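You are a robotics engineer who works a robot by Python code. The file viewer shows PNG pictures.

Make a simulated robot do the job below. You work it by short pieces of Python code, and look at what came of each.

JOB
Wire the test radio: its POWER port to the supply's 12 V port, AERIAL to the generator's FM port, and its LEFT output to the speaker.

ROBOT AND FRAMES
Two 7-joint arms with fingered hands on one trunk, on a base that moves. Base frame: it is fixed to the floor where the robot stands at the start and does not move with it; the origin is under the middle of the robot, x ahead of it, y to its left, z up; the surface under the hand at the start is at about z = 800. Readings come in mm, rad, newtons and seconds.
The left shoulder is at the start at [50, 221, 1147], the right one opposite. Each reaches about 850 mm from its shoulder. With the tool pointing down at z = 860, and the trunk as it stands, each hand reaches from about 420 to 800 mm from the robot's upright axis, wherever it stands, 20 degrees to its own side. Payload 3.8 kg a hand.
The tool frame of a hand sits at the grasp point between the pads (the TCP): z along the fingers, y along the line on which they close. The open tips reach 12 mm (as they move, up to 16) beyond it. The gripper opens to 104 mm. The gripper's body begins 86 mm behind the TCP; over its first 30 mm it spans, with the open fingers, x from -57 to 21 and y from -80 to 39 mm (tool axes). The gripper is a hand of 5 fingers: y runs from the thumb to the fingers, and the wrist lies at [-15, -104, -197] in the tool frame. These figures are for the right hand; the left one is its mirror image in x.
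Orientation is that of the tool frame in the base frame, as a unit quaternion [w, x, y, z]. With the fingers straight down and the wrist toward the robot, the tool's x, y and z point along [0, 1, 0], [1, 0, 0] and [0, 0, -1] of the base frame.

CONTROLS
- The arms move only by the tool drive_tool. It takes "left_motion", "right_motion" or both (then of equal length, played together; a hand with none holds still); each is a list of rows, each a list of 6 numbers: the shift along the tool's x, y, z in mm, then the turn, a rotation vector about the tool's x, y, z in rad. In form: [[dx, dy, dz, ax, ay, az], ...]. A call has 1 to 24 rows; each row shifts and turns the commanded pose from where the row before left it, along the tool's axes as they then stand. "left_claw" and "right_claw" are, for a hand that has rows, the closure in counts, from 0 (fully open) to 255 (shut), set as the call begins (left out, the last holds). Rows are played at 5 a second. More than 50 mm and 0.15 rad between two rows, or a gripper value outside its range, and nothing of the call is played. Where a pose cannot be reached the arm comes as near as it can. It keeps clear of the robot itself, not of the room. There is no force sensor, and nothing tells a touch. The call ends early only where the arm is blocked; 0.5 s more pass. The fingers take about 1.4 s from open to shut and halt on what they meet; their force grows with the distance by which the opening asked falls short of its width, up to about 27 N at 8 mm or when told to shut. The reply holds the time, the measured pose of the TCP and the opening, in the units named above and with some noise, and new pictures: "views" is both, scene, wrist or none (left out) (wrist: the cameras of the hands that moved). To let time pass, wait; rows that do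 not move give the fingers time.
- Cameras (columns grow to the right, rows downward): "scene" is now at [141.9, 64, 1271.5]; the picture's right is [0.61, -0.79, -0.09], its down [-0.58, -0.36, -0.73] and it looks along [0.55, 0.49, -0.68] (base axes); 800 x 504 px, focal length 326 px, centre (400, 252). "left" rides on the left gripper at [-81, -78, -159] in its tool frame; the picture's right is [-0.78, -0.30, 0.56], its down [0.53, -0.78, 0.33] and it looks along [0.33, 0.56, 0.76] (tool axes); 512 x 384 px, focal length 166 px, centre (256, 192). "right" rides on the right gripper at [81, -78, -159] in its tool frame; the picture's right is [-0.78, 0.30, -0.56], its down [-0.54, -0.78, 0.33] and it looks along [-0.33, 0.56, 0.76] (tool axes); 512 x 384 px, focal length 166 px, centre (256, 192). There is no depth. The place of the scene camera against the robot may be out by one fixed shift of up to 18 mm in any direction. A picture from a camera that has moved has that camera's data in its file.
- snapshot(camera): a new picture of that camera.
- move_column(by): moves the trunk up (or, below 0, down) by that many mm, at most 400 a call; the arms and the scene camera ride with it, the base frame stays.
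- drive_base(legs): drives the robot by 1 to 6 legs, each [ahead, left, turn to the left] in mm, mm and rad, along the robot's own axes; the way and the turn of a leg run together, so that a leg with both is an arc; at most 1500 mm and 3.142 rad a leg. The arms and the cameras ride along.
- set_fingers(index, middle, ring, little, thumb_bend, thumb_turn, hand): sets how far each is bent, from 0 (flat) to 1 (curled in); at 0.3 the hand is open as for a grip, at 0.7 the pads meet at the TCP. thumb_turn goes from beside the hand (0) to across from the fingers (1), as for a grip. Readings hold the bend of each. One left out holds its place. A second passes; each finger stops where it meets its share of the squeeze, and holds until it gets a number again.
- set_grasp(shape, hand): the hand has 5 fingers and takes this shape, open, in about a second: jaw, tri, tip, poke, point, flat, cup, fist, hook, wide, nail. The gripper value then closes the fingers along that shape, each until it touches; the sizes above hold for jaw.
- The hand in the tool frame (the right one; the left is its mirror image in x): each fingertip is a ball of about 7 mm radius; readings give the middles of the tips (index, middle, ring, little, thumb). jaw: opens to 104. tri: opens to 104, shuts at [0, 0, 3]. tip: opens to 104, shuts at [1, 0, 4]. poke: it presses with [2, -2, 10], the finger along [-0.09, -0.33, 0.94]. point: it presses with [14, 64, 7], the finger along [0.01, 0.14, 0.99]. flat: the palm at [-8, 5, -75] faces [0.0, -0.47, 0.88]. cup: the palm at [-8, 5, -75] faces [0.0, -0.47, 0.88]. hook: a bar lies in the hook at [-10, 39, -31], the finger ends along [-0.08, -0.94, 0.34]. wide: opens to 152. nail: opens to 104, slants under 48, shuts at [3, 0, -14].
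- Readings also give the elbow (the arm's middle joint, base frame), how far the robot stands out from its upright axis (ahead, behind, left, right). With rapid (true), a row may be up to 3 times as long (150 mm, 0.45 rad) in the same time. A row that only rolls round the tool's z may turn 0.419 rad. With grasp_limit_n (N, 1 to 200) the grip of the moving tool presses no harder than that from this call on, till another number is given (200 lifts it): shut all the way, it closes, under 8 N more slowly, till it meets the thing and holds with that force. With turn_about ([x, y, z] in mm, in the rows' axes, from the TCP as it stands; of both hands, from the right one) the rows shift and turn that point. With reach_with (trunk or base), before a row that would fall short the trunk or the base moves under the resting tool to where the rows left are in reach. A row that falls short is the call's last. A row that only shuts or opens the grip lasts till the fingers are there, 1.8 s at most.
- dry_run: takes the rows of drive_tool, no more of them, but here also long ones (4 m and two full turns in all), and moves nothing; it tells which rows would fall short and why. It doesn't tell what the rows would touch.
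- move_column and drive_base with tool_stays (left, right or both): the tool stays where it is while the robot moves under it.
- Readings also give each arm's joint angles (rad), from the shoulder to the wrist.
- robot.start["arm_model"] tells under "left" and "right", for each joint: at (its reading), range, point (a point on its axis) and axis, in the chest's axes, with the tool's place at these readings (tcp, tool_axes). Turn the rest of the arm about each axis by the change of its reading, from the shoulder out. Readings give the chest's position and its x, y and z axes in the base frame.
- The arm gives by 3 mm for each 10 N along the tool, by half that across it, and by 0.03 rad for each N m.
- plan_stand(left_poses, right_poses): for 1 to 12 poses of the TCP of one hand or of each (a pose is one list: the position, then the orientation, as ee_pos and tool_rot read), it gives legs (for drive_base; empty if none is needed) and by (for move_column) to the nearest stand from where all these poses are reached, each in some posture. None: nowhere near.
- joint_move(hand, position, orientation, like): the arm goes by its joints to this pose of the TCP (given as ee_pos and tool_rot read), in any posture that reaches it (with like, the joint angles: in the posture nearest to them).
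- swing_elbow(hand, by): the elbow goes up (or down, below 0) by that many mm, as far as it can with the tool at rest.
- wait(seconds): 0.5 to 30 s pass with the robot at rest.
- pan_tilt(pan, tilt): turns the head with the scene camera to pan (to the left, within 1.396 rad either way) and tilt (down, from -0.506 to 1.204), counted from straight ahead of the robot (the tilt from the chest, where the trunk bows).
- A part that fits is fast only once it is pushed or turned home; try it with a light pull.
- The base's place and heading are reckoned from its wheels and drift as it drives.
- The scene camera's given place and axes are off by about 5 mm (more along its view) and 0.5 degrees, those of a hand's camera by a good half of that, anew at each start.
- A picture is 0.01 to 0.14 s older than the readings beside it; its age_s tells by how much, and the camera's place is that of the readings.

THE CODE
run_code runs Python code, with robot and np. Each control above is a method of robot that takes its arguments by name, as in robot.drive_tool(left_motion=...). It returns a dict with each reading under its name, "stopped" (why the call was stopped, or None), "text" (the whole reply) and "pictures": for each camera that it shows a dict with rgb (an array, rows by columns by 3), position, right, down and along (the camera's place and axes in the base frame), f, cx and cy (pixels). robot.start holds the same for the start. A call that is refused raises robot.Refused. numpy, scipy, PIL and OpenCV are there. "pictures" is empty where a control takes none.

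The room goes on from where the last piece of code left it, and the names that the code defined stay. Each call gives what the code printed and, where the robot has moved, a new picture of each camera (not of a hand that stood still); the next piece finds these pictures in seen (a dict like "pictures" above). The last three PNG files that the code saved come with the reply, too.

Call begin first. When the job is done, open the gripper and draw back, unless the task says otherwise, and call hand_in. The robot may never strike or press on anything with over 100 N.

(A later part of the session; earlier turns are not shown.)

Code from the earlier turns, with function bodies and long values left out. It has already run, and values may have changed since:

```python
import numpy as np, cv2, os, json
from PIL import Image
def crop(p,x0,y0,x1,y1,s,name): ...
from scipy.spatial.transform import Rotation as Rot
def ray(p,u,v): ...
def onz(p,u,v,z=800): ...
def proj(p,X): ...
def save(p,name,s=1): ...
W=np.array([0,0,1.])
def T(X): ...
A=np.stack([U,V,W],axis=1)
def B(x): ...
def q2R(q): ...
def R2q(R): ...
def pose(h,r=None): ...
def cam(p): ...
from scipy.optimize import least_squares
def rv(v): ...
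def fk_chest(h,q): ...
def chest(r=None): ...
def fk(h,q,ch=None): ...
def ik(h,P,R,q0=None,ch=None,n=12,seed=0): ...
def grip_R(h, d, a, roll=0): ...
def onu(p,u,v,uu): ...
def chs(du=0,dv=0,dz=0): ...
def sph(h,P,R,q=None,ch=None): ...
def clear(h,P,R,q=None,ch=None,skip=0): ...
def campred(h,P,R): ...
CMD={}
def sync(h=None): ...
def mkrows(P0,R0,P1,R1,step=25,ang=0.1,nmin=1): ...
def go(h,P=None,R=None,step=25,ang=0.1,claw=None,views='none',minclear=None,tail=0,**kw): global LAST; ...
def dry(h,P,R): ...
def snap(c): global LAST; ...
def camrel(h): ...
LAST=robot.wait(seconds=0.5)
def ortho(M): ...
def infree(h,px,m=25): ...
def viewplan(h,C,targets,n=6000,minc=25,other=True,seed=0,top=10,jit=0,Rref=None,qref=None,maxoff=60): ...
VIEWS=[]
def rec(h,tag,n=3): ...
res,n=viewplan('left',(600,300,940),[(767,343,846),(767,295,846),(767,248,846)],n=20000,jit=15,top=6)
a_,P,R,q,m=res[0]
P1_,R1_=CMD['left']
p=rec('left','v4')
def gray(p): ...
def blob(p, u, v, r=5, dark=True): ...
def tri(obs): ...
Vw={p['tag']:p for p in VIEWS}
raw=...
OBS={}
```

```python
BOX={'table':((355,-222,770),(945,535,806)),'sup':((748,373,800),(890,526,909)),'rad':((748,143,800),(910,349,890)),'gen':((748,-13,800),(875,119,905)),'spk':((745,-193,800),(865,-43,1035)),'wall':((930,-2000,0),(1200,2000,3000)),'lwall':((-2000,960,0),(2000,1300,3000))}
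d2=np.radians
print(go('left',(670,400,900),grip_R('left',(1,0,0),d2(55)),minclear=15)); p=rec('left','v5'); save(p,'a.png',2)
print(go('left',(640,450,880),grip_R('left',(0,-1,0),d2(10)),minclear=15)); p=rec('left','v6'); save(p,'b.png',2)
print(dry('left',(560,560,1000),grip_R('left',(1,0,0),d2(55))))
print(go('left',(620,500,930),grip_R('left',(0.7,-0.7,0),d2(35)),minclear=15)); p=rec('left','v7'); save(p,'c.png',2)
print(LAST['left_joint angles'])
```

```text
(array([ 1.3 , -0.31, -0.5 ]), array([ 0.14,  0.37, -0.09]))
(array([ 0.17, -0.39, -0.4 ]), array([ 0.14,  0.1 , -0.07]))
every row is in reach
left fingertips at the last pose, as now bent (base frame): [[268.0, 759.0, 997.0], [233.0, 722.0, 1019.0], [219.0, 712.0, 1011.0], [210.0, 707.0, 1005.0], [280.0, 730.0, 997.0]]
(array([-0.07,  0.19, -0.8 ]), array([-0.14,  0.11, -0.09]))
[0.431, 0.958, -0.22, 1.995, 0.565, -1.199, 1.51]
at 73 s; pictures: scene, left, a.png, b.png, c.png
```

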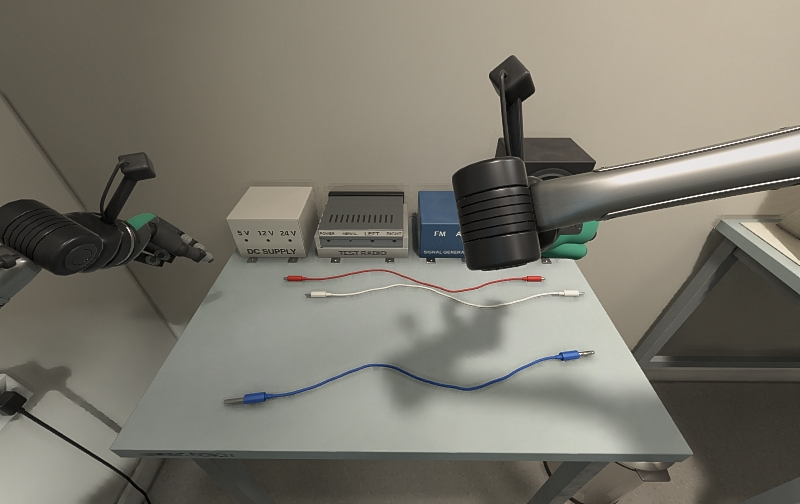

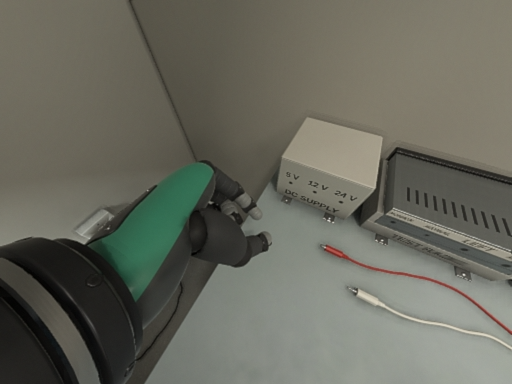

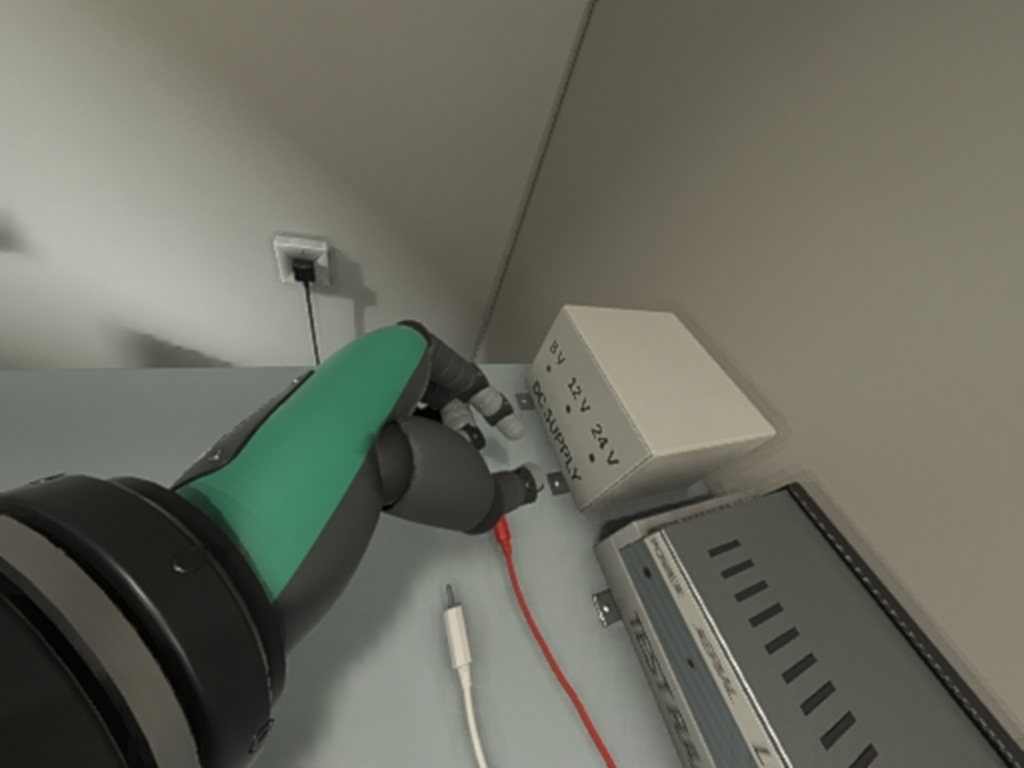

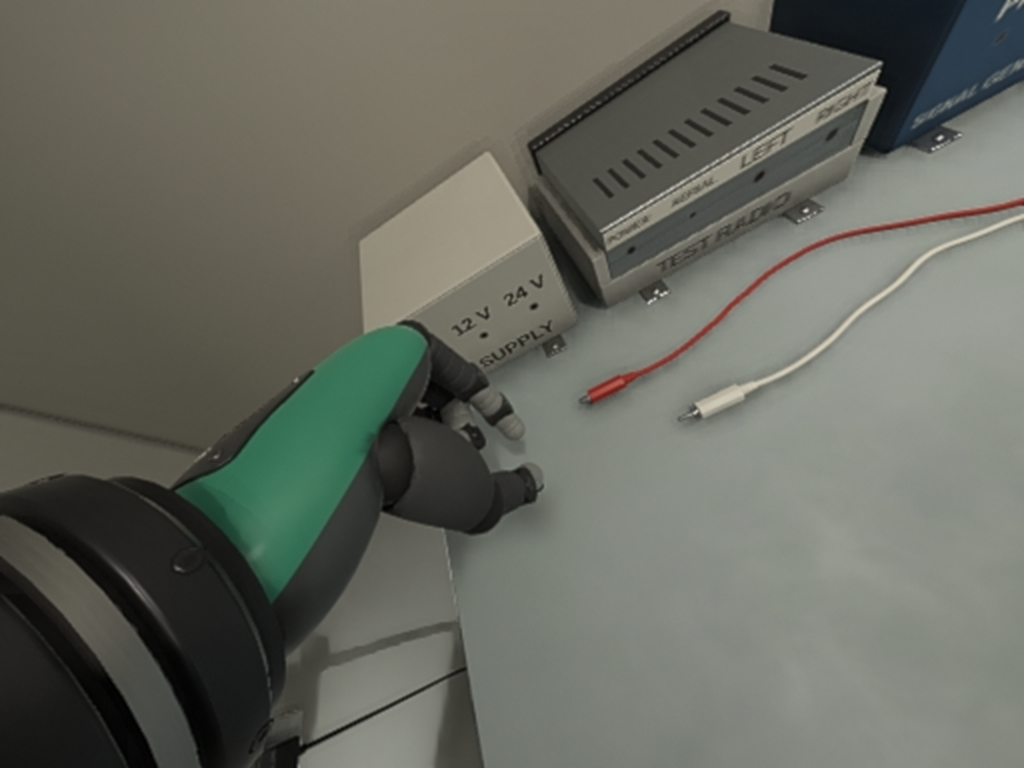

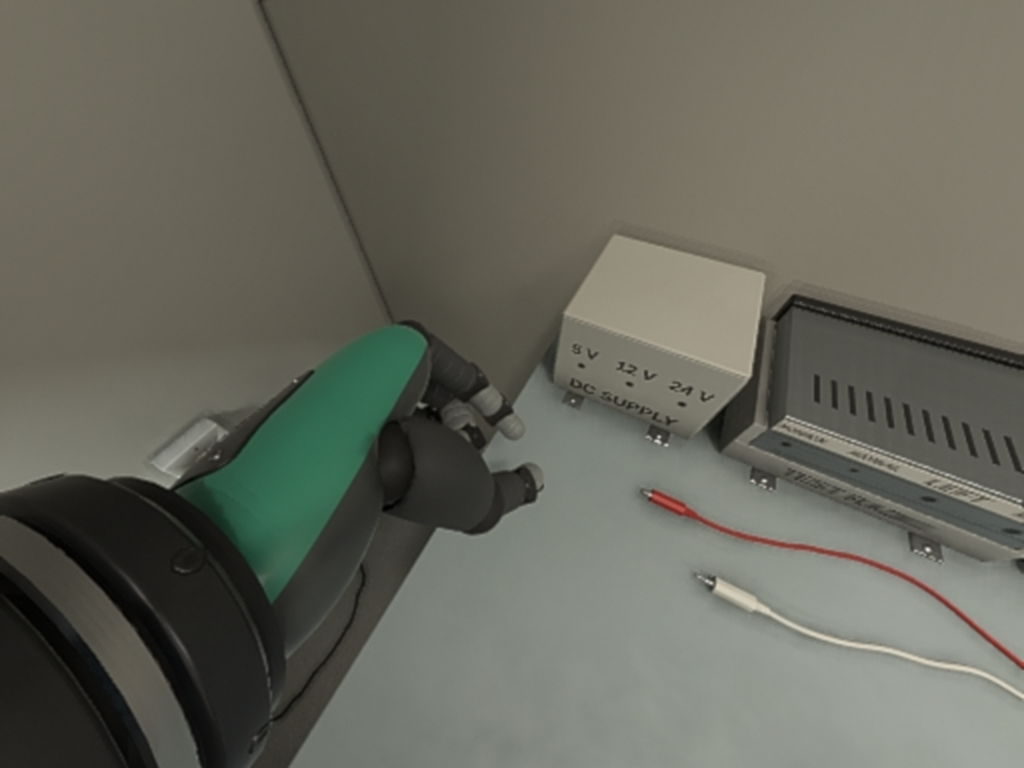

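```python
def mir(R): return np.diag([1,-1,1.])@R@np.diag([-1,1,1.])
LAST=robot.set_grasp(shape='tip',hand='right'); go('right',claw=215)
print(go('right',(660,0,900),grip_R('right',(1,0,0),d2(55)),minclear=15)); p=rec('right','r1'); save(p,'a.png',2)
print(LAST['right_joint angles'],A.T@np.array(LAST['right_elbow']))
print(dry('right',(690,-20,905),mir(R1_)))
print(go('right',(680,-20,905),mir(R1_),minclear=15)); p=rec('right','r2'); save(p,'b.png',2)
print(go('right',(680,-180,905),mir(R1_),minclear=15)); p=rec('right','r3'); save(p,'c.png',2)
print(LAST['right_joint angles'],A.T@np.array(LAST['right_elbow']))
```

```text
(array([0. , 2.5, 1.2]), array([-0.11, -0.05,  0.24]))
[1.899, 0.445, -2.224, 1.728, -2.456, 1.583, 0.279] [ 361.5  -136.21 1179.2 ]
right hand would fall short: row 7 (row 7: joint 3, 5 at its end (1 is at the shoulder); short by 6.0 mm and 0.122 rad; another posture of the arm reaches the last pose; with reach_with the robot looks for a place from which the rows are in reach)
right fingertips at the last pose, as now bent (base frame): [[646.0, 270.0, 915.0], [593.0, 254.0, 918.0], [585.0, 241.0, 909.0], [578.0, 230.0, 904.0], [628.0, 285.0, 894.0]]
(array([-1.32,  5.53,  1.2 ]), array([ 6.12,  1.66, -3.41]))
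WARN err [ -0.7  157.63  -1.  ] [ 0.11  0.04 -0.07] clock: 81.6
left_ee_pos: [350.7, 715.0, 928.9]
left_tool_rot: [0.296, 0.167, 0.939, -0.054]
left_opening: 13.3
left_shape: tip
left_bend: [0.63, 0.93, 0.95, 0.96, 0.65, 1.0]
left_fingertips: [[-0.2, 14.8, 3.6], [9.1, -3.7, -47.0], [24.9, -6.8, -56.3], [35.4, -7.7, -61.4], [0.6, -16.1, 2.3]]
left_joi
(array([ -0.7 , 157.63,  -1.  ]), array([ 6.03,  2.01, -4.25]))
[1.932, 0.316, -2.571, 1.702, -2.843, 1.667, 0.091] [ 372.16 -107.86 1184.  ]
at 82 s; pictures: scene, right, a.png, b.png, c.png
```

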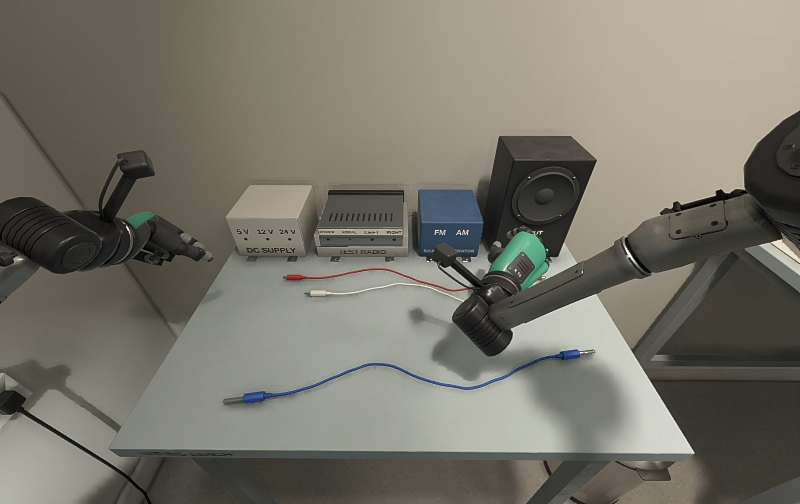

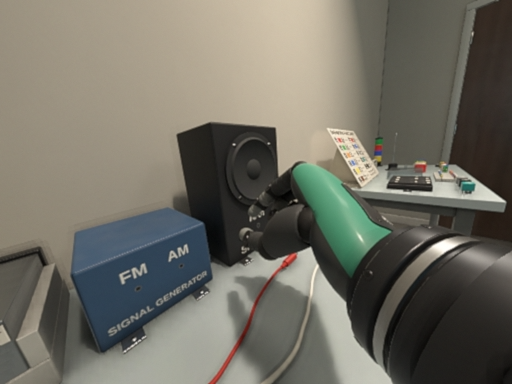

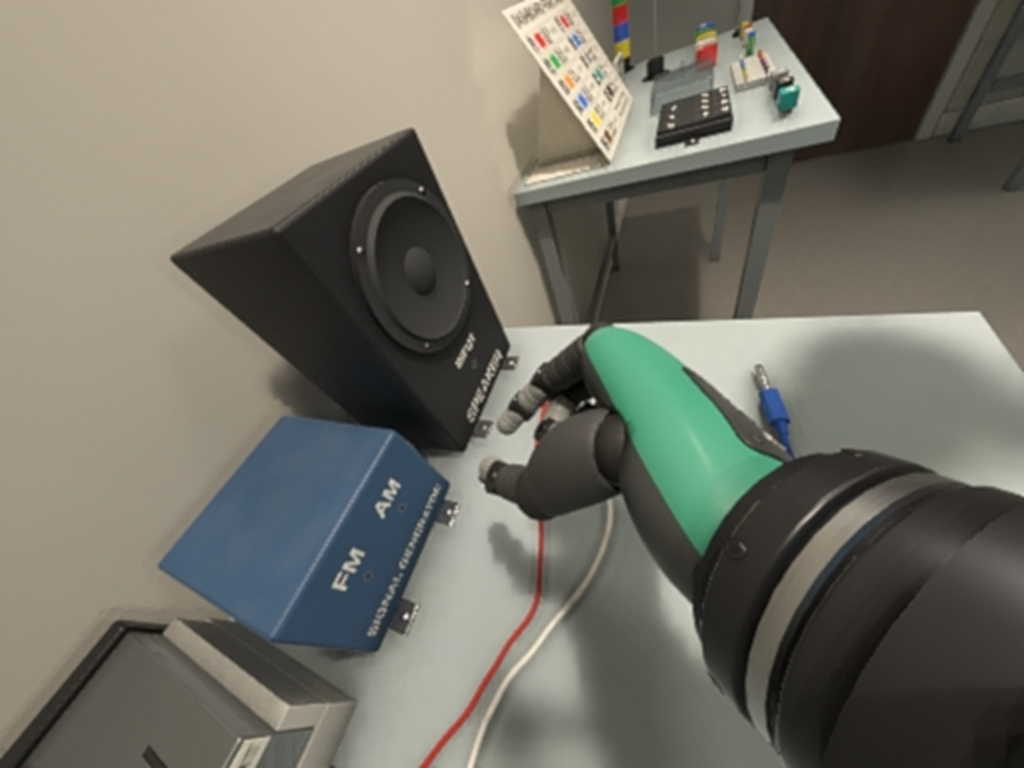

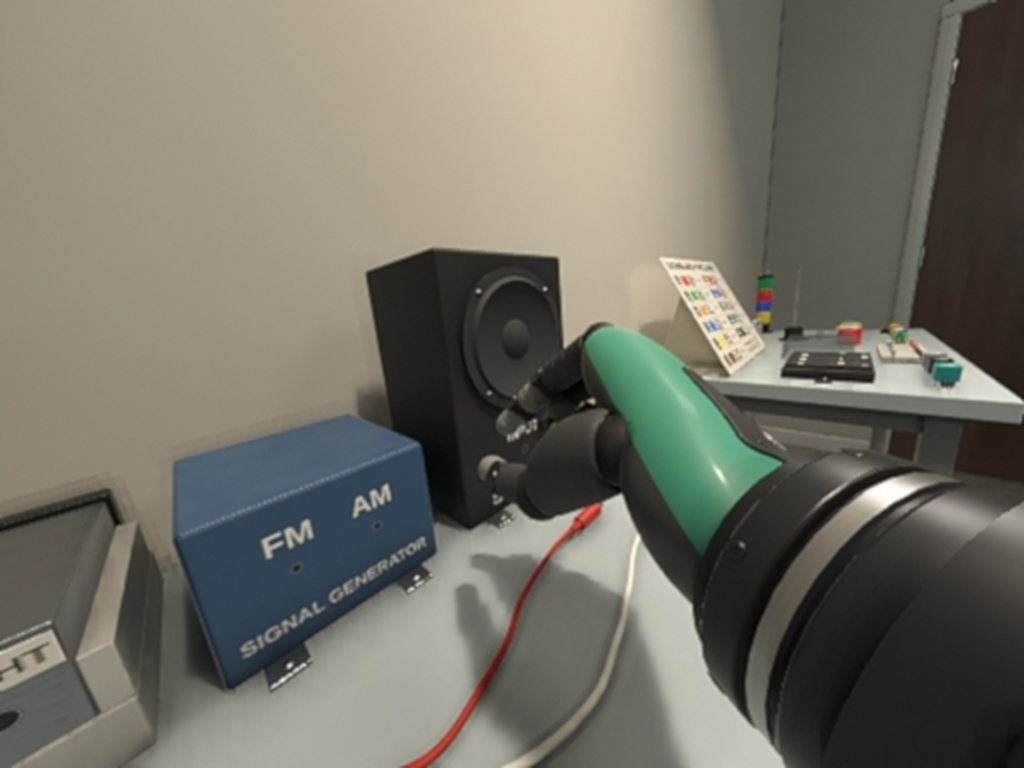

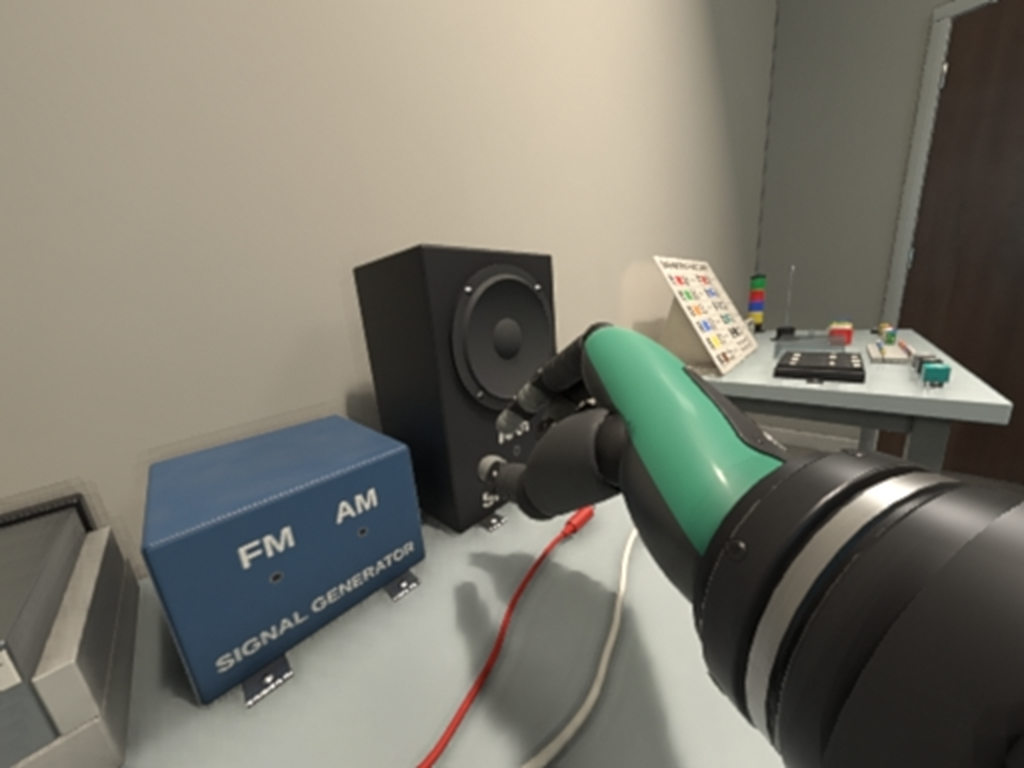

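```python
print(LAST['text']); print([k for k in LAST])
LAST=robot.wait(seconds=0.5); sync('right'); print(CMD['right'])
print(go('right',(600,-20,1020),grip_R('right',(1,0,0),d2(55)),minclear=15))
print(LAST['right_joint angles'])
for o in ik('right',np.array([600,-60,1050.]),grip_R('right',(1,0,0),d2(55)),n=12): print('   ',round(o[0],1),round(o[1],2),o[2],o[3])
```

```text
clock: 81.6
left_ee_pos: [350.7, 715.0, 928.9]
left_tool_rot: [0.296, 0.167, 0.939, -0.054]
left_opening: 13.3
left_shape: tip
left_bend: [0.63, 0.93, 0.95, 0.96, 0.65, 1.0]
left_fingertips: [[-0.2, 14.8, 3.6], [9.1, -3.7, -47.0], [24.9, -6.8, -56.3], [35.4, -7.7, -61.4], [0.6, -16.1, 2.3]]
left_joint angles: [0.44, 0.974, -0.23, 1.998, 0.576, -1.196, 1.517]
left_elbow: [-119.6, 657.6, 989.2]
right_ee_pos: [625.2, 266.6, 904.0]
right_tool_rot: [0.102, 0.727, 0.442, 0.515]
right_opening: 14.9
right_shape: tip
right_bend: [0.63, 0.93, 0.95, 0.96, 0.64, 1.0]
right_fingertips: [[0.3, 15.2, 3.9], [-8.4, -3.0, -47.1], [-25.4, -6.9, -55.1], [-35.8, -8.3, -62.2], [-0.3, -16.2, 3.3]]
right_joint angles: [1.932, 0.316, -2.571, 1.702, -2.843, 1.667, 0.091]
right_elbow: [382.9, 59.4, 1184.0]
right hand out of reach, approached as far as the arm can: row 1 (row 1: joint 3, 5 at its end (1 is at the shoulder); short by 14.0 mm and 0.017 rad)
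right joints allow a turn about the tool's z of: [5.585, 0.0]
trunk travel left (down, up): [-225.0, 231.0]
robot x, y, heading: [-44.9, 185.8, 0.434]
stands out: [660.0, 365.0, 538.0, 370.0]
chest position: [-31.1, 191.7, 1150.8]
chest axes: [[0.8983, 0.4156, -0.1425], [-0.4199, 0.9076, -0.0001], [0.1293, 0.0599, 0.9898]]
head pan, tilt: [0.002, 0.55]
['stopped', 'text', 'clock', 'left_ee_pos', 'left_tool_rot', 'left_opening', 'left_shape', 'left_bend', 'left_fingertips', 'left_joint angles', 'left_elbow', 'right_ee_pos', 'right_tool_rot', 'right_opening', 'right_shape', 'right_bend', 'right_fingertips', 'right_joint angles', 'right_elbow', 'right hand out of reach, approached as far as the arm can', "right joints allow a turn about the tool's z of", 'trunk travel left (down, up)', 'robot x, y, heading', 'stands out', 'chest position', 'chest axes', 'head pan, tilt', 'pictures']
(array([679.43, -22.33, 904.2 ]), array([[ 0.39,  0.24,  0.89],
       [ 0.64, -0.76, -0.08],
       [ 0.66,  0.6 , -0.45]]))
(array([-0.66, -0.42,  2.9 ]), array([ 0.25, -0.34, -0.07]))
[2.194, 0.684, -2.143, 2.108, -2.321, 1.749, 0.173]
    0.0 0.28 [ 0.57 -0.03 -0.24  2.15 -0.79 -1.73  1.68] [237.21 -18.23 891.18]
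    0.0 0.14 [-0.68  2.42  0.78  2.15 -2.22  1.59  0.15] [ 275.78 -211.66 1289.23]
    0.0 0.04 [-0.63  2.46  0.73  2.15  0.95 -1.56 -2.97] [ 273.65 -203.41 1301.36]
    0.0 0.03 [ 1.47  0.91 -1.3   2.15  0.38 -1.98  2.79] [ 287.45 -249.   1105.02]
    0.0 0.03 [ 2.5   0.69 -2.4   2.15  0.94 -1.57 -2.97] [ 274.2  -205.41 1298.52]
at 84 s; pictures: scene, right
```

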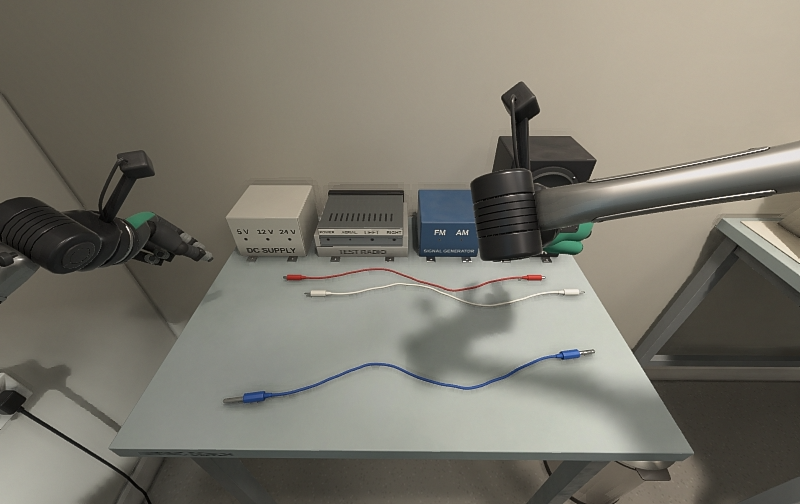

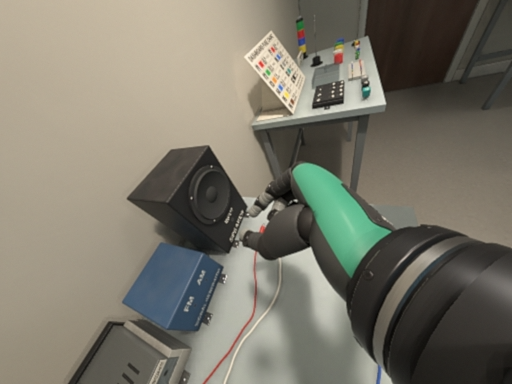

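```python
def go(h,P=None,R=None,step=25,ang=0.1,claw=None,views='none',minclear=None,tail=0,warn=6,**kw):
    global LAST
    P0,R0=CMD[h]; P=P0 if P is None else np.array(P,float); R=R0 if R is None else R
    rows,path=mkrows(P0,R0,P,R,step,ang)
    if minclear is not None:
        c=min((clear(h,a,b) for a,b in path),key=lambda x:x[0])
        if c[0]<minclear: raise Exception('clearance %s'%(c,))
    rows+= [[0.]*6]*tail
    for i in range(0,len(rows),24):
        t=robot.dry_run(**{h+'_motion':rows[i:i+24]})['text'] if (np.linalg.norm(P-P0)>12 or Rot.from_matrix(R0.T@R).magnitude()>0.06) else 'every row is in reach'
        if 'every row is in reach' not in t:
            if i>0: CMD[h]=path[i-1]
            raise Exception('dry: '+t[:400])
        k={h+'_motion':rows[i:i+24],'views':views if i+24>=len(rows) else 'none'}
        if claw is not None: k[h+'_claw']=int(claw)
        LAST=robot.drive_tool(**k,**kw)
        bad=[(a,LAST[a]) for a in LAST if 'out of reach' in a or 'block' in a]
        if LAST['stopped'] or bad:
            print('STOPPED',LAST['stopped'],bad); sync(h); raise Exception('stopped')
    CMD[h]=(P,R)
    Pm,Rm=pose(h); e=Pm-P; er=Rot.from_matrix(Rm@R.T).as_rotvec()
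    if np.linalg.norm(e)>warn: print('WARN err',e,er)
    return e,np.degrees(er)
def jm(h,P,R,like=None):
    global LAST
    k=dict(hand=h,position=[float(x) for x in B(P)],orientation=R2q(A@R))
    if like is not None: k['like']=[float(x) for x in like]
    LAST=robot.joint_move(**k); CMD[h]=(np.array(P,float),R)
    print('jm',LAST['stopped'],pose(h)[0]-CMD[h][0],LAST[h+'_joint angles'])
Rr=grip_R('right',(0.7,0.7,0),d2(45))
print(go('right',(560,-150,1100),Rr,minclear=15))
sol=ik('right',np.array([560,-150,1100.]),Rr,q0=np.array([0.5,0.6,-0.3,2.1,0.3,-1.4,1.6]))[0]; print(sol)
jm('right',(560,-150,1100),Rr,sol[2])
```

```text
(array([-1.68, -1.34,  0.3 ]), array([ 0.21, -0.57,  0.22]))
(np.float64(0.007815793198555576), np.float64(0.31679154411815613), array([ 0.31,  1.17,  0.28,  2.2 ,  0.98, -1.32,  1.54]), array([ 134.84, -305.27, 1046.65]))
jm None [1.8  0.45 1.3 ] [0.168, 1.314, 0.365, 2.196, 1.052, -1.211, 1.614]
at 92 s; pictures: scene, right
```

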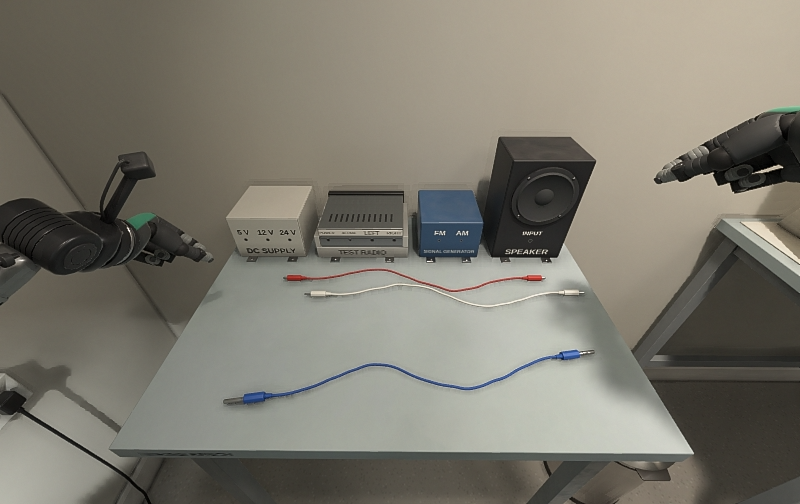

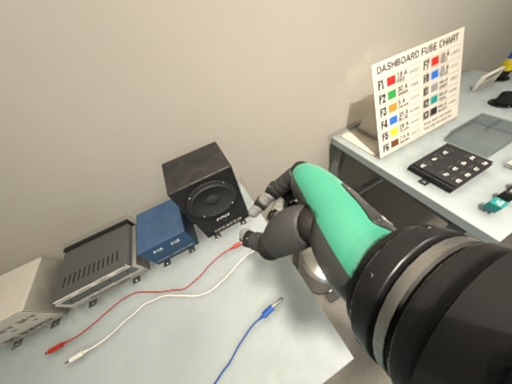

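```python
p=rec('scene','s1'); 
print(go('right',(690,-190,905),mir(R1_),minclear=15)); p=rec('right','r4'); save(p,'a.png',2)
print(go('right',(620,-60,880),grip_R('right',(0,1,0),d2(10)),minclear=15)); p=rec('right','r5'); save(p,'b.png',2)
print(go('right',(640,130,890),grip_R('right',(0.5,0.87,0),d2(35)),minclear=15)); p=rec('right','r6'); save(p,'c.png',2)
print(LAST['right_joint angles'],A.T@np.array(LAST['right_elbow']))
```

```text
(array([ 0.96,  1.57, -0.4 ]), array([-0.11,  0.07, -0.1 ]))
(array([0.34, 0.34, 0.2 ]), array([-0.26,  0.05,  0.35]))
(array([ 0.73, -0.03,  0.9 ]), array([0.01, 0.19, 0.03]))
[0.855, 0.541, -0.852, 1.84, 0.309, -1.26, 1.649] [ 276.36 -165.5   962.4 ]
at 100 s; pictures: scene, right, a.png, b.png, c.png
```

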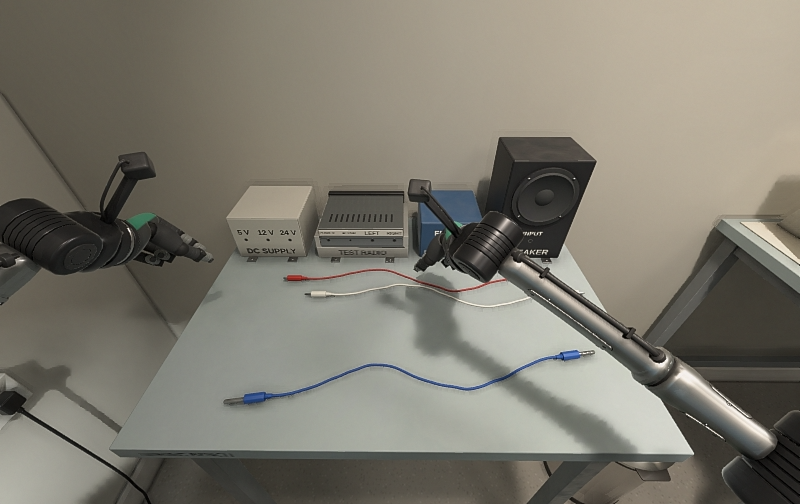

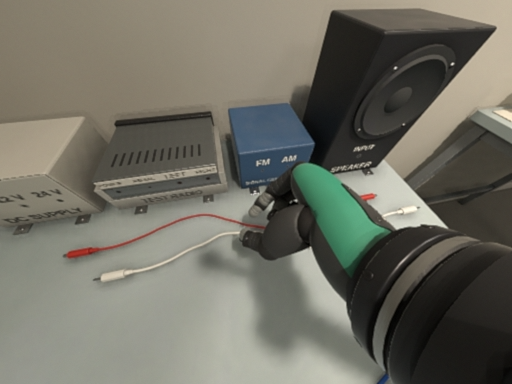

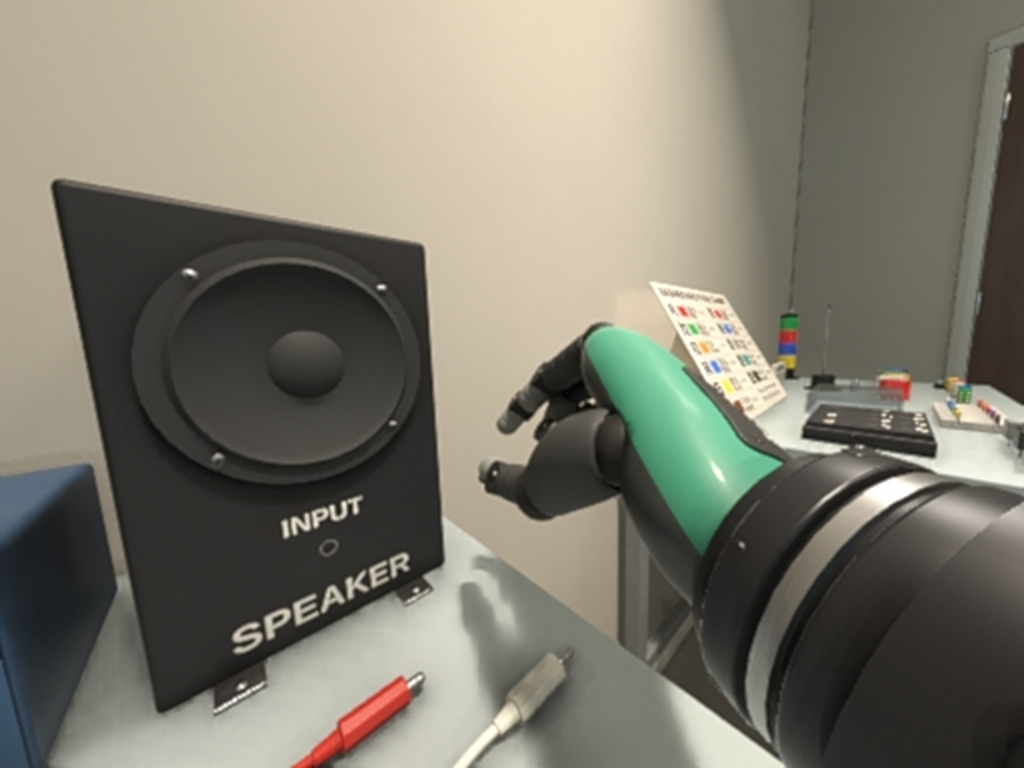

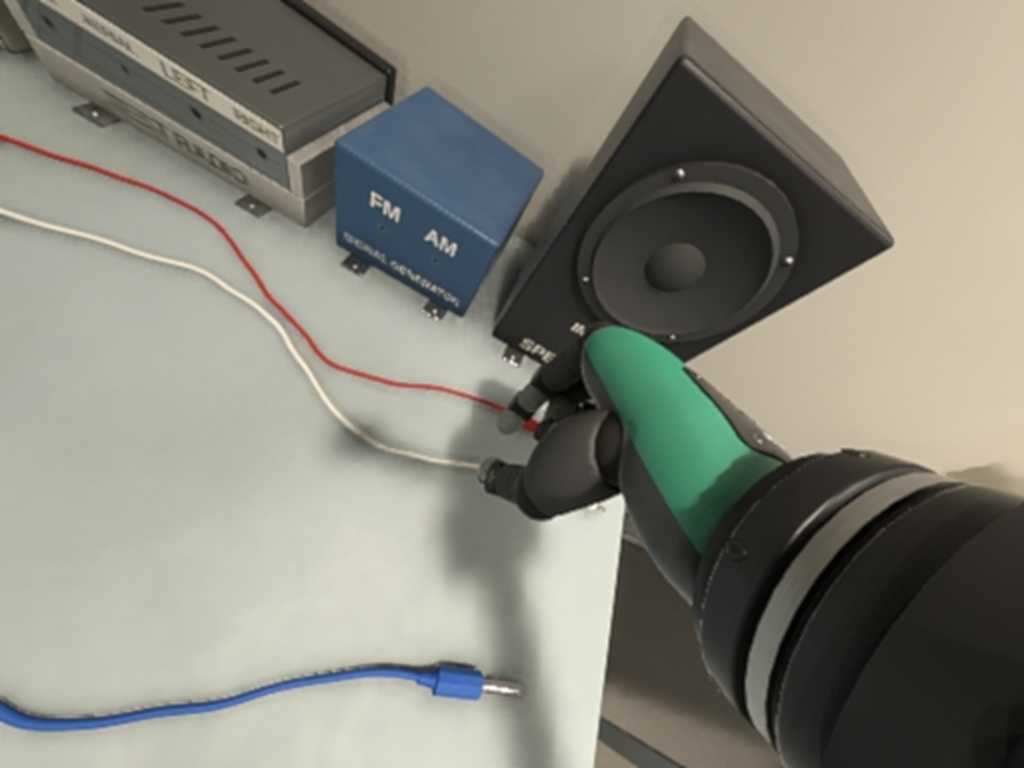

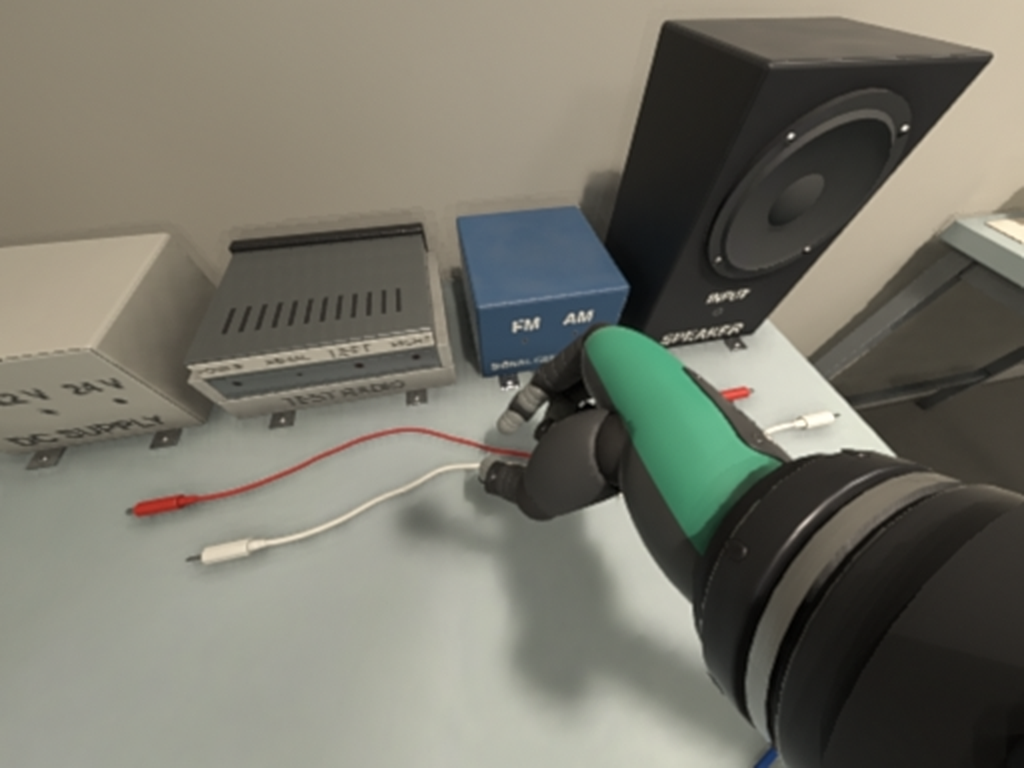

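```python
from scipy import ndimage as ndi
Vw={p['tag']:p for p in VIEWS}
def projN(p,X):
    d=np.asarray(X,float)-p['position']; z=d@p['along']
    return np.stack([p['cx']+p['f']*(d@p['right'])/z,p['cy']+p['f']*(d@p['down'])/z],-1)
def samp(img,px,order=3):
    return ndi.map_coordinates(img,[px[...,1]-.5,px[...,0]-.5],order=order,mode='nearest')
def rect(p,X0,e1,e2,w,h_,res=0.25,color=False):
    a=np.arange(-w,w+1e-6,res); b=np.arange(-h_,h_+1e-6,res)
    G=np.array(X0,float)+a[None,:,None]*np.array(e1,float)+b[:,None,None]*np.array(e2,float)
    px=projN(p,G)
    if color:
        im=p['rgbf'] if 'rgbf' in p else p['rgb'].astype(np.float32)
        return np.stack([samp(im[...,c],px) for c in range(3)],-1),a,b
    return samp(gray(p),px),a,b
def portpx(p,px0,uf=750,rad=5.5):
    X=onu(p,*px0,uf)
    for it in range(5):
        im,a,b=rect(p,X,(0,-1,0),(0,0,-1),9,9)
        # point symmetry search
        best=None; n=len(a); c=n//2; k=int(rad/0.25); yy,xx=np.mgrid[-k:k+1,-k:k+1]; m=(np.hypot(yy,xx)<=k)
        S=np.zeros((13,13))
        for i in range(-6,7):
            for j in range(-6,7):
                pa=im[c+i-k:c+i+k+1,c+j-k:c+j+k+1]; v1=pa[m]; v2=pa[::-1,::-1][m]
                S[i+6,j+6]=np.corrcoef(v1,v2)[0,1]
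        i,j=np.unravel_index(S.argmax(),S.shape); di=dj=0
        if 0<i<12: di=0.5*(S[i-1,j]-S[i+1,j])/(S[i-1,j]-2*S[i,j]+S[i+1,j])
        if 0<j<12: dj=0.5*(S[i,j-1]-S[i,j+1])/(S[i,j-1]-2*S[i,j]+S[i,j+1])
        X=X+np.array([0,-(j-6+dj)*.25,-(i-6+di)*.25])
        if 0<i<12 and 0<j<12: break
    return proj(p,X),S.max()
raw2={'v5':dict(v5=(549,368),v12=(569,408),v24=(591,457),pw=(647,573),ae=(691,664),f1=(526,400),f2=(557,483),f3=(607,608)),
'v6':dict(v12=(484,335),v24=(534,306),pw=(631,250),ae=(693,214),le=(759,176),ri=(832,134),fm=(1000,38),f2=(556,345),f3=(655,291),f4=(805,211),f5=(940,137)),
'v7':dict(v5=(581,365),v12=(629,384),v24=(682,404),pw=(786,444),ae=(853,470),le=(928,499),f1=(573,400),f2=(658,435),f3=(763,480),f4=(927,548)),
'r1':dict(fm=(367,576),am=(402,510),sp=(475,364),f5=(406,615),f6=(450,512),f7=(485,428),f8=(511,363),s1=(359,249),s2=(422,189),s3=(427,345),s4=(467,283)),
'r2':dict(fm=(296,568),am=(377,526),sp=(525,449),f5=(290,666),f6=(417,577),s1=(478,291),s2=(545,289)),
'r4':dict(sp=(329,547),f7=(242,686),f8=(417,590),s1=(189,273),s2=(382,288),s3=(218,461),s4=(393,423)),
'r5':dict(pw=(48,22),ae=(125,69),le=(195,113),ri=(261,153),fm=(382,228),am=(435,260),f3=(95,113),f4=(254,206),f5=(356,265),f6=(434,311),s1=(680,173),s2=(789,260),s3=(585,279),s4=(673,336)),
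'r6':dict(v12=(48,412),v24=(120,401),pw=(238,383),ae=(300,374),le=(359,366),ri=(415,357),fm=(523,343),sp=(717,312),f1=(44,458),f2=(166,437),f3=(283,418),f4=(417,397),f5=(509,380),f8=(736,342),s1=(791,135),s2=(905,128),s3=(718,259),s4=(808,249))}
for t,d in raw2.items(): raw[t]={k:(v[0]/2,v[1]/2) for k,v in d.items()}
raw['v1'].update(f2=(270.7,292),f3=(359.3,348)); raw['v2'].update(f3=(281.5,295),f4=(405.5,371.5)); raw['v3'].update(f1=(316.5,315)); raw['v4'].update(f2=(341.5,277),f3=(430,314))
raw['s1']=dict(v5=(246,239.7),v12=(268,239.7),v24=(289.7,240),pw=(328.3,240),ae=(350.3,240.3),le=(372,240.3),ri=(394,240.3),fm=(439.3,240.3),am=(461.3,240.3),sp=(530.5,241.5))
PORTS=['v5','v12','v24','pw','ae','le','ri','fm','am','sp']
OBS={}
for t,d in raw.items():
    for n,px in d.items():
        if n in PORTS:
            b,s=portpx(Vw[t],px,768 if t=='s1' else 750); sg=0.2 if s>0.85 else 0.4
            if np.linalg.norm(b-px)>1.3 or s<0.7: print('chk',t,n,b-px,s); b=np.array(px); sg=0.6
        else: b=np.array(px); sg=0.6
        OBS[(t,n)]=(b,sg)
names=sorted({n for _,n in OBS}); tags=list(raw)
X0={n:tri([(Vw[t],b) for (t,k),(b,_) in OBS.items() if k==n and t!='s1'])[0] for n in names}
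def corr(p,c,dv=None):
    M=ortho(np.stack([p['right'],p['down'],p['along']],axis=1)); pos=p['position']+M@c[:3]; M=M@rv(c[3:6])
    if dv is not None: pos=pos+dv[:3]; M=rv(dv[3:])@M
    q=dict(p); q.update(position=pos,right=M[:,0],down=M[:,1],along=M[:,2]); return q
def unpack(x):
    X=dict(zip(names,x[:3*len(names)].reshape(-1,3))); k=3*len(names)
    C=dict(zip(['left','right','scene'],x[k:k+18].reshape(3,6))); D=dict(zip(tags,x[k+18:].reshape(-1,6))); return X,C,D
def res(x):
    X,C,D=unpack(x); o=[]; cs={t:corr(Vw[t],C[Vw[t]['h']],D[t]) for t in tags}
    for (t,n),(b,sg) in OBS.items(): o+=list((proj(cs[t],X[n])-b)/sg)
    for h in C: o+=list(C[h][:3]/(20 if h=='scene' else 3))+list(C[h][3:]/(0.012 if h=='scene' else 0.006))
    for t in D: o+=list(D[t][:3]/0.8)+list(D[t][3:]/0.002)
    return np.array(o)
x0=np.r_[np.concatenate([X0[n] for n in names]),np.zeros(18+6*len(tags))]
o=least_squares(res,x0,loss='soft_l1',x_scale='jac'); XW,CC,DD=unpack(o.x)
print('rms',np.sqrt(np.mean(o.fun[:2*len(OBS)]**2)))
for n in PORTS+[n for n in names if n not in PORTS]: print(n,XW[n])
for h in CC: print(h,CC[h][:3],np.degrees(CC[h][3:]))
for t in DD: print(t,DD[t][:3],np.degrees(DD[t][3:]))
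```

```text
chk r2 sp [ 0.07 -0.04] 0.6515137049072532
chk r6 fm [-0.05  0.06] 0.4088508774480856
chk s1 ae [-0.15 -0.16] 0.5911333595202736
rms 0.4353539261611211
v5 [755.85 501.04 851.6 ]
v12 [755.63 454.19 851.4 ]
v24 [755.15 407.17 851.33]
pw [754.34 324.61 851.12]
ae [753.7  277.45 851.13]
le [753.04 230.34 851.13]
ri [752.28 183.32 851.24]
fm [750.77  87.18 851.38]
am [750.14  40.13 851.5 ]
sp [ 748.45 -105.64  851.52]
f1 [747.45 498.56 804.6 ]
f2 [747.07 408.73 803.55]
f3 [745.39 313.72 803.67]
f4 [744.03 193.28 803.48]
f5 [741.65 102.13 804.73]
f6 [738.68  24.88 806.82]
f7 [738.62 -60.84 805.35]
f8 [ 742.   -153.12  801.39]
s1 [744.46 -64.84 999.35]
s2 [ 743.29 -146.48  998.98]
s3 [744.52 -64.83 916.73]
s4 [ 743.01 -146.31  917.76]
left [-1.94 -0.82  7.86] [0.17 0.31 0.3 ]
right [ 1.48 -0.94 -3.11] [-0.05  0.17  0.07]
scene [16.67  4.29 -6.24] [-0.06 -0.03  0.18]
v1 [ 0.16  0.55 -1.06] [-0.04  0.02  0.07]
v2 [-1.18  0.09  0.5 ] [0.04 0.   0.  ]
v3 [0.9  0.08 0.41] [ 0.01 -0.06  0.  ]
v4 [-0.3   0.01 -0.24] [0.02 0.03 0.  ]
v5 [-0.01  0.06  0.55] [ 0.07 -0.02 -0.07]
v6 [ 0.34 -0.34 -0.16] [-0.18 -0.02  0.33]
v7 [-0.41 -0.36 -0.33] [ 0.02  0.07 -0.17]
r1 [-0.41  0.12  0.26] [-0.    0.02 -0.03]
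r2 [-0.26  0.34 -0.91] [0.   0.05 0.02]
r4 [ 0.71 -0.1   0.25] [-0.   -0.03  0.  ]
r5 [-0.15 -0.1  -0.06] [-0.02  0.01 -0.07]
r6 [ 0.61 -0.26  0.29] [ 0.01 -0.04  0.05]
s1 [-0.01 -0.02  0.  ] [ 0.  0. -0.]
at 100 s; pictures: none, as the robot has not moved
```

```python
CV={t:corr(Vw[t],CC[Vw[t]['h']],DD[t]) for t in tags}
NU=np.array([1,-0.0122,0]); NU/=np.linalg.norm(NU); NV=np.cross(W,NU)
def toim(im,s=1,gain=None):
    im=np.array(im,float)
    if gain=='auto': lo,hi=np.percentile(im,[0.5,99.5]); im=(im-lo)/(hi-lo)*255
    im=np.clip(im,0,255).astype(np.uint8)
    if im.ndim==2: im=np.stack([im]*3,-1)
    return np.ascontiguousarray(im)
tiles=[]
for n,t in [('v12','v3'),('pw','v1'),('ae','v1'),('le','v2'),('fm','r2'),('sp','r4')]:
    im,a,b=rect(CV[t],XW[n],-NV,-W,10,10,0.08,True); im=toim(im,gain='auto')
    cv2.line(im,(125-62,235),(125+63,235),(255,0,0),2); cv2.putText(im,n,(5,20),0,0.7,(255,0,0),2); tiles.append(im)
    g,a,b=rect(CV[t],XW[n],-NV,-W,8,8,0.1); rr=np.hypot(*np.meshgrid(a,b))
    print(n,[int(g[(rr>k)&(rr<=k+.5)].mean()) for k in np.arange(0,6,.5)])
Image.fromarray(np.hstack(tiles)).save('a.png')
rows=[]
for t,X in [('v4',(680,385,806)),('v6',(680,385,806)),('r6',(680,385,806)),('v5',(636,330,806)),('v6',(636,330,806)),('r4',(676,-105,806)),('r4',(632,-165,806)),('r5',(495,-120,808))]:
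    im,a,b=rect(CV[t],X,(0,-1,0),(-1,0,0),45,18,0.125,True); im=toim(im)
    for k in range(-40,41,10): cv2.line(im,(360+8*k,0),(360+8*k,10),(255,255,0),1)
    cv2.putText(im,'%s %s'%(t,X),(5,280),0,0.6,(255,255,0),1); rows.append(im)
Image.fromarray(np.vstack([np.hstack(rows[i:i+2]) for i in range(0,8,2)])).save('b.png')
```

```text
v12 [27, 26, 24, 23, 27, 42, 68, 94, 111, 118, 119, 117]
pw [31, 30, 28, 27, 31, 45, 65, 77, 79, 78, 78, 78]
ae [31, 30, 30, 43, 72, 88, 83, 83, 84, 84, 84, 84]
le [34, 34, 34, 32, 31, 37, 52, 72, 84, 86, 86, 86]
fm [33, 38, 48, 59, 69, 74, 73, 70, 67, 66, 66, 66]
sp [42, 41, 39, 40, 47, 60, 77, 89, 89, 77, 62, 51]
at 100 s; pictures: a.png, b.png
```

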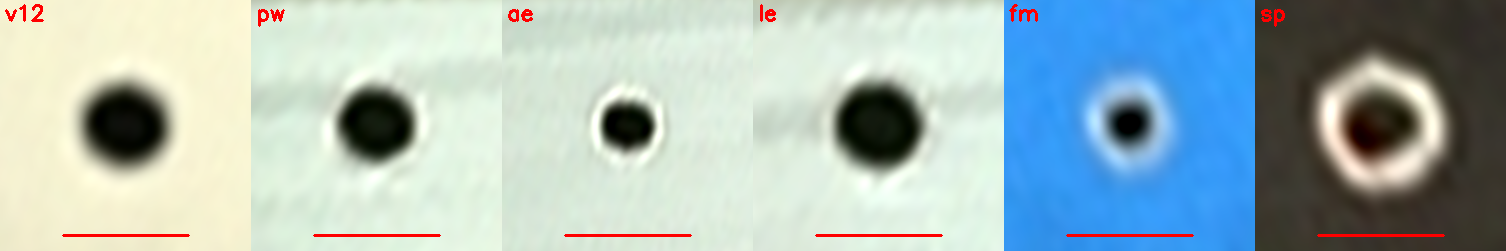

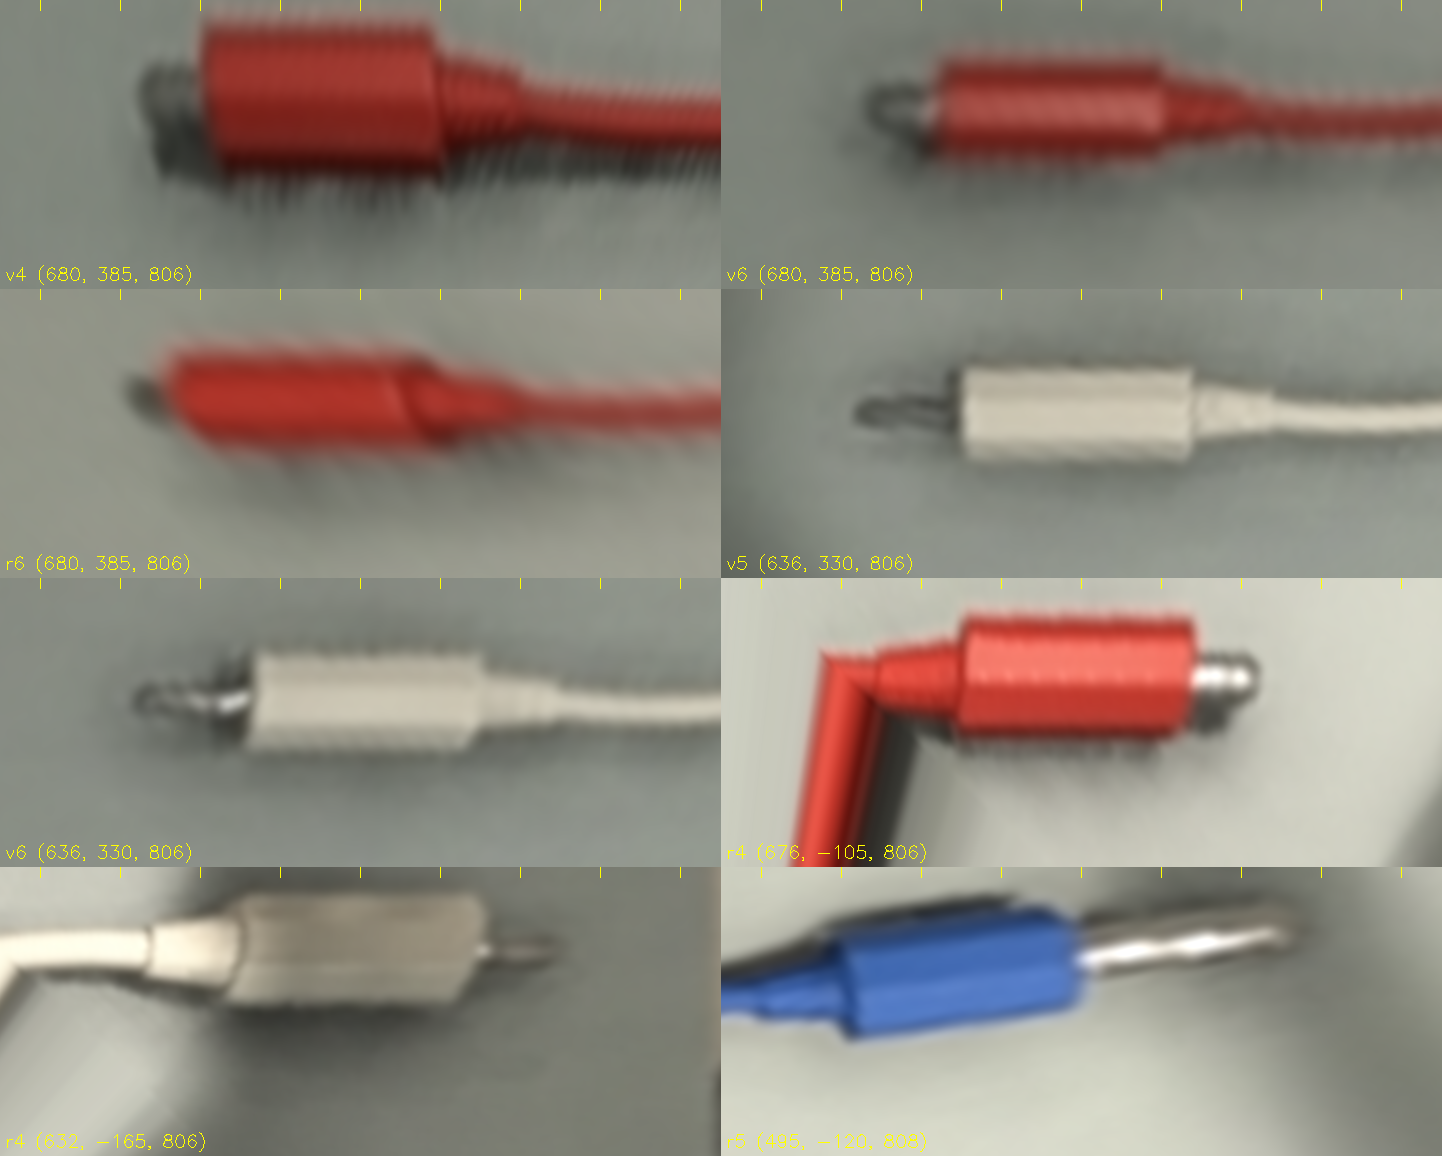

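```python
def fix(p,h): return corr(p,CC[h])
ps=CV['s1']; print(ps['position'],ps['along'])
Rl=grip_R('right',(0,1,0),d2(70))
print(go('right',(430,200,1130),Rl,minclear=15,claw=222))
tiles=[]
def handtile(p,h,half=70,s=None,at=(0,0,-30)):
    P,R=CMD[h]; c=proj(p,P+R@np.array(at,float)); 
    im=Image.fromarray(p['rgb']).crop((int(c[0]-half),int(c[1]-half),int(c[0]+half),int(c[1]+half))).resize((700,700),Image.LANCZOS); return np.array(im)
p=fix(rec('scene','t'),'scene'); tiles.append(handtile(p,'right',90))
print(LAST['right_fingertips'])
LAST=robot.set_grasp(shape='nail',hand='right'); go('right',claw=222); print(LAST['right_fingertips'])
p=fix(rec('scene','t'),'scene'); tiles.append(handtile(p,'right',90))
Image.fromarray(np.hstack(tiles)).point(lambda v:255*(v/255)**0.6).save('a.png')
```

```text
[ 201.23  170.99 1276.98] [ 0.77  0.   -0.64]
Traceback (most recent call last):
  File "code24", line 5, in <module>
    print(go('right',(430,200,1130),Rl,minclear=15,claw=222))
          ~~^^^^^^^^^^^^^^^^^^^^^^^^^^^^^^^^^^^^^^^^^^^^^^^^
  File "code20", line 14, in go
    raise Exception('dry: '+t[:400])
Exception: dry: right hand would fall short: row 14 (row 14: joint 4 at its end (1 is at the shoulder); short by 21.0 mm and 0.052 rad; the last pose is in reach with the trunk moved by 50.0 mm; with reach_with the robot looks for a place from which the rows are in reach)
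right fingertips at the last pose, as now bent (base frame): [[317.0, 373.0, 1129.0], [323.0, 319.0, 1138.0], [324.0, 305.0, 1126.0], [328.0, 2
at 100 s; pictures: scene
```

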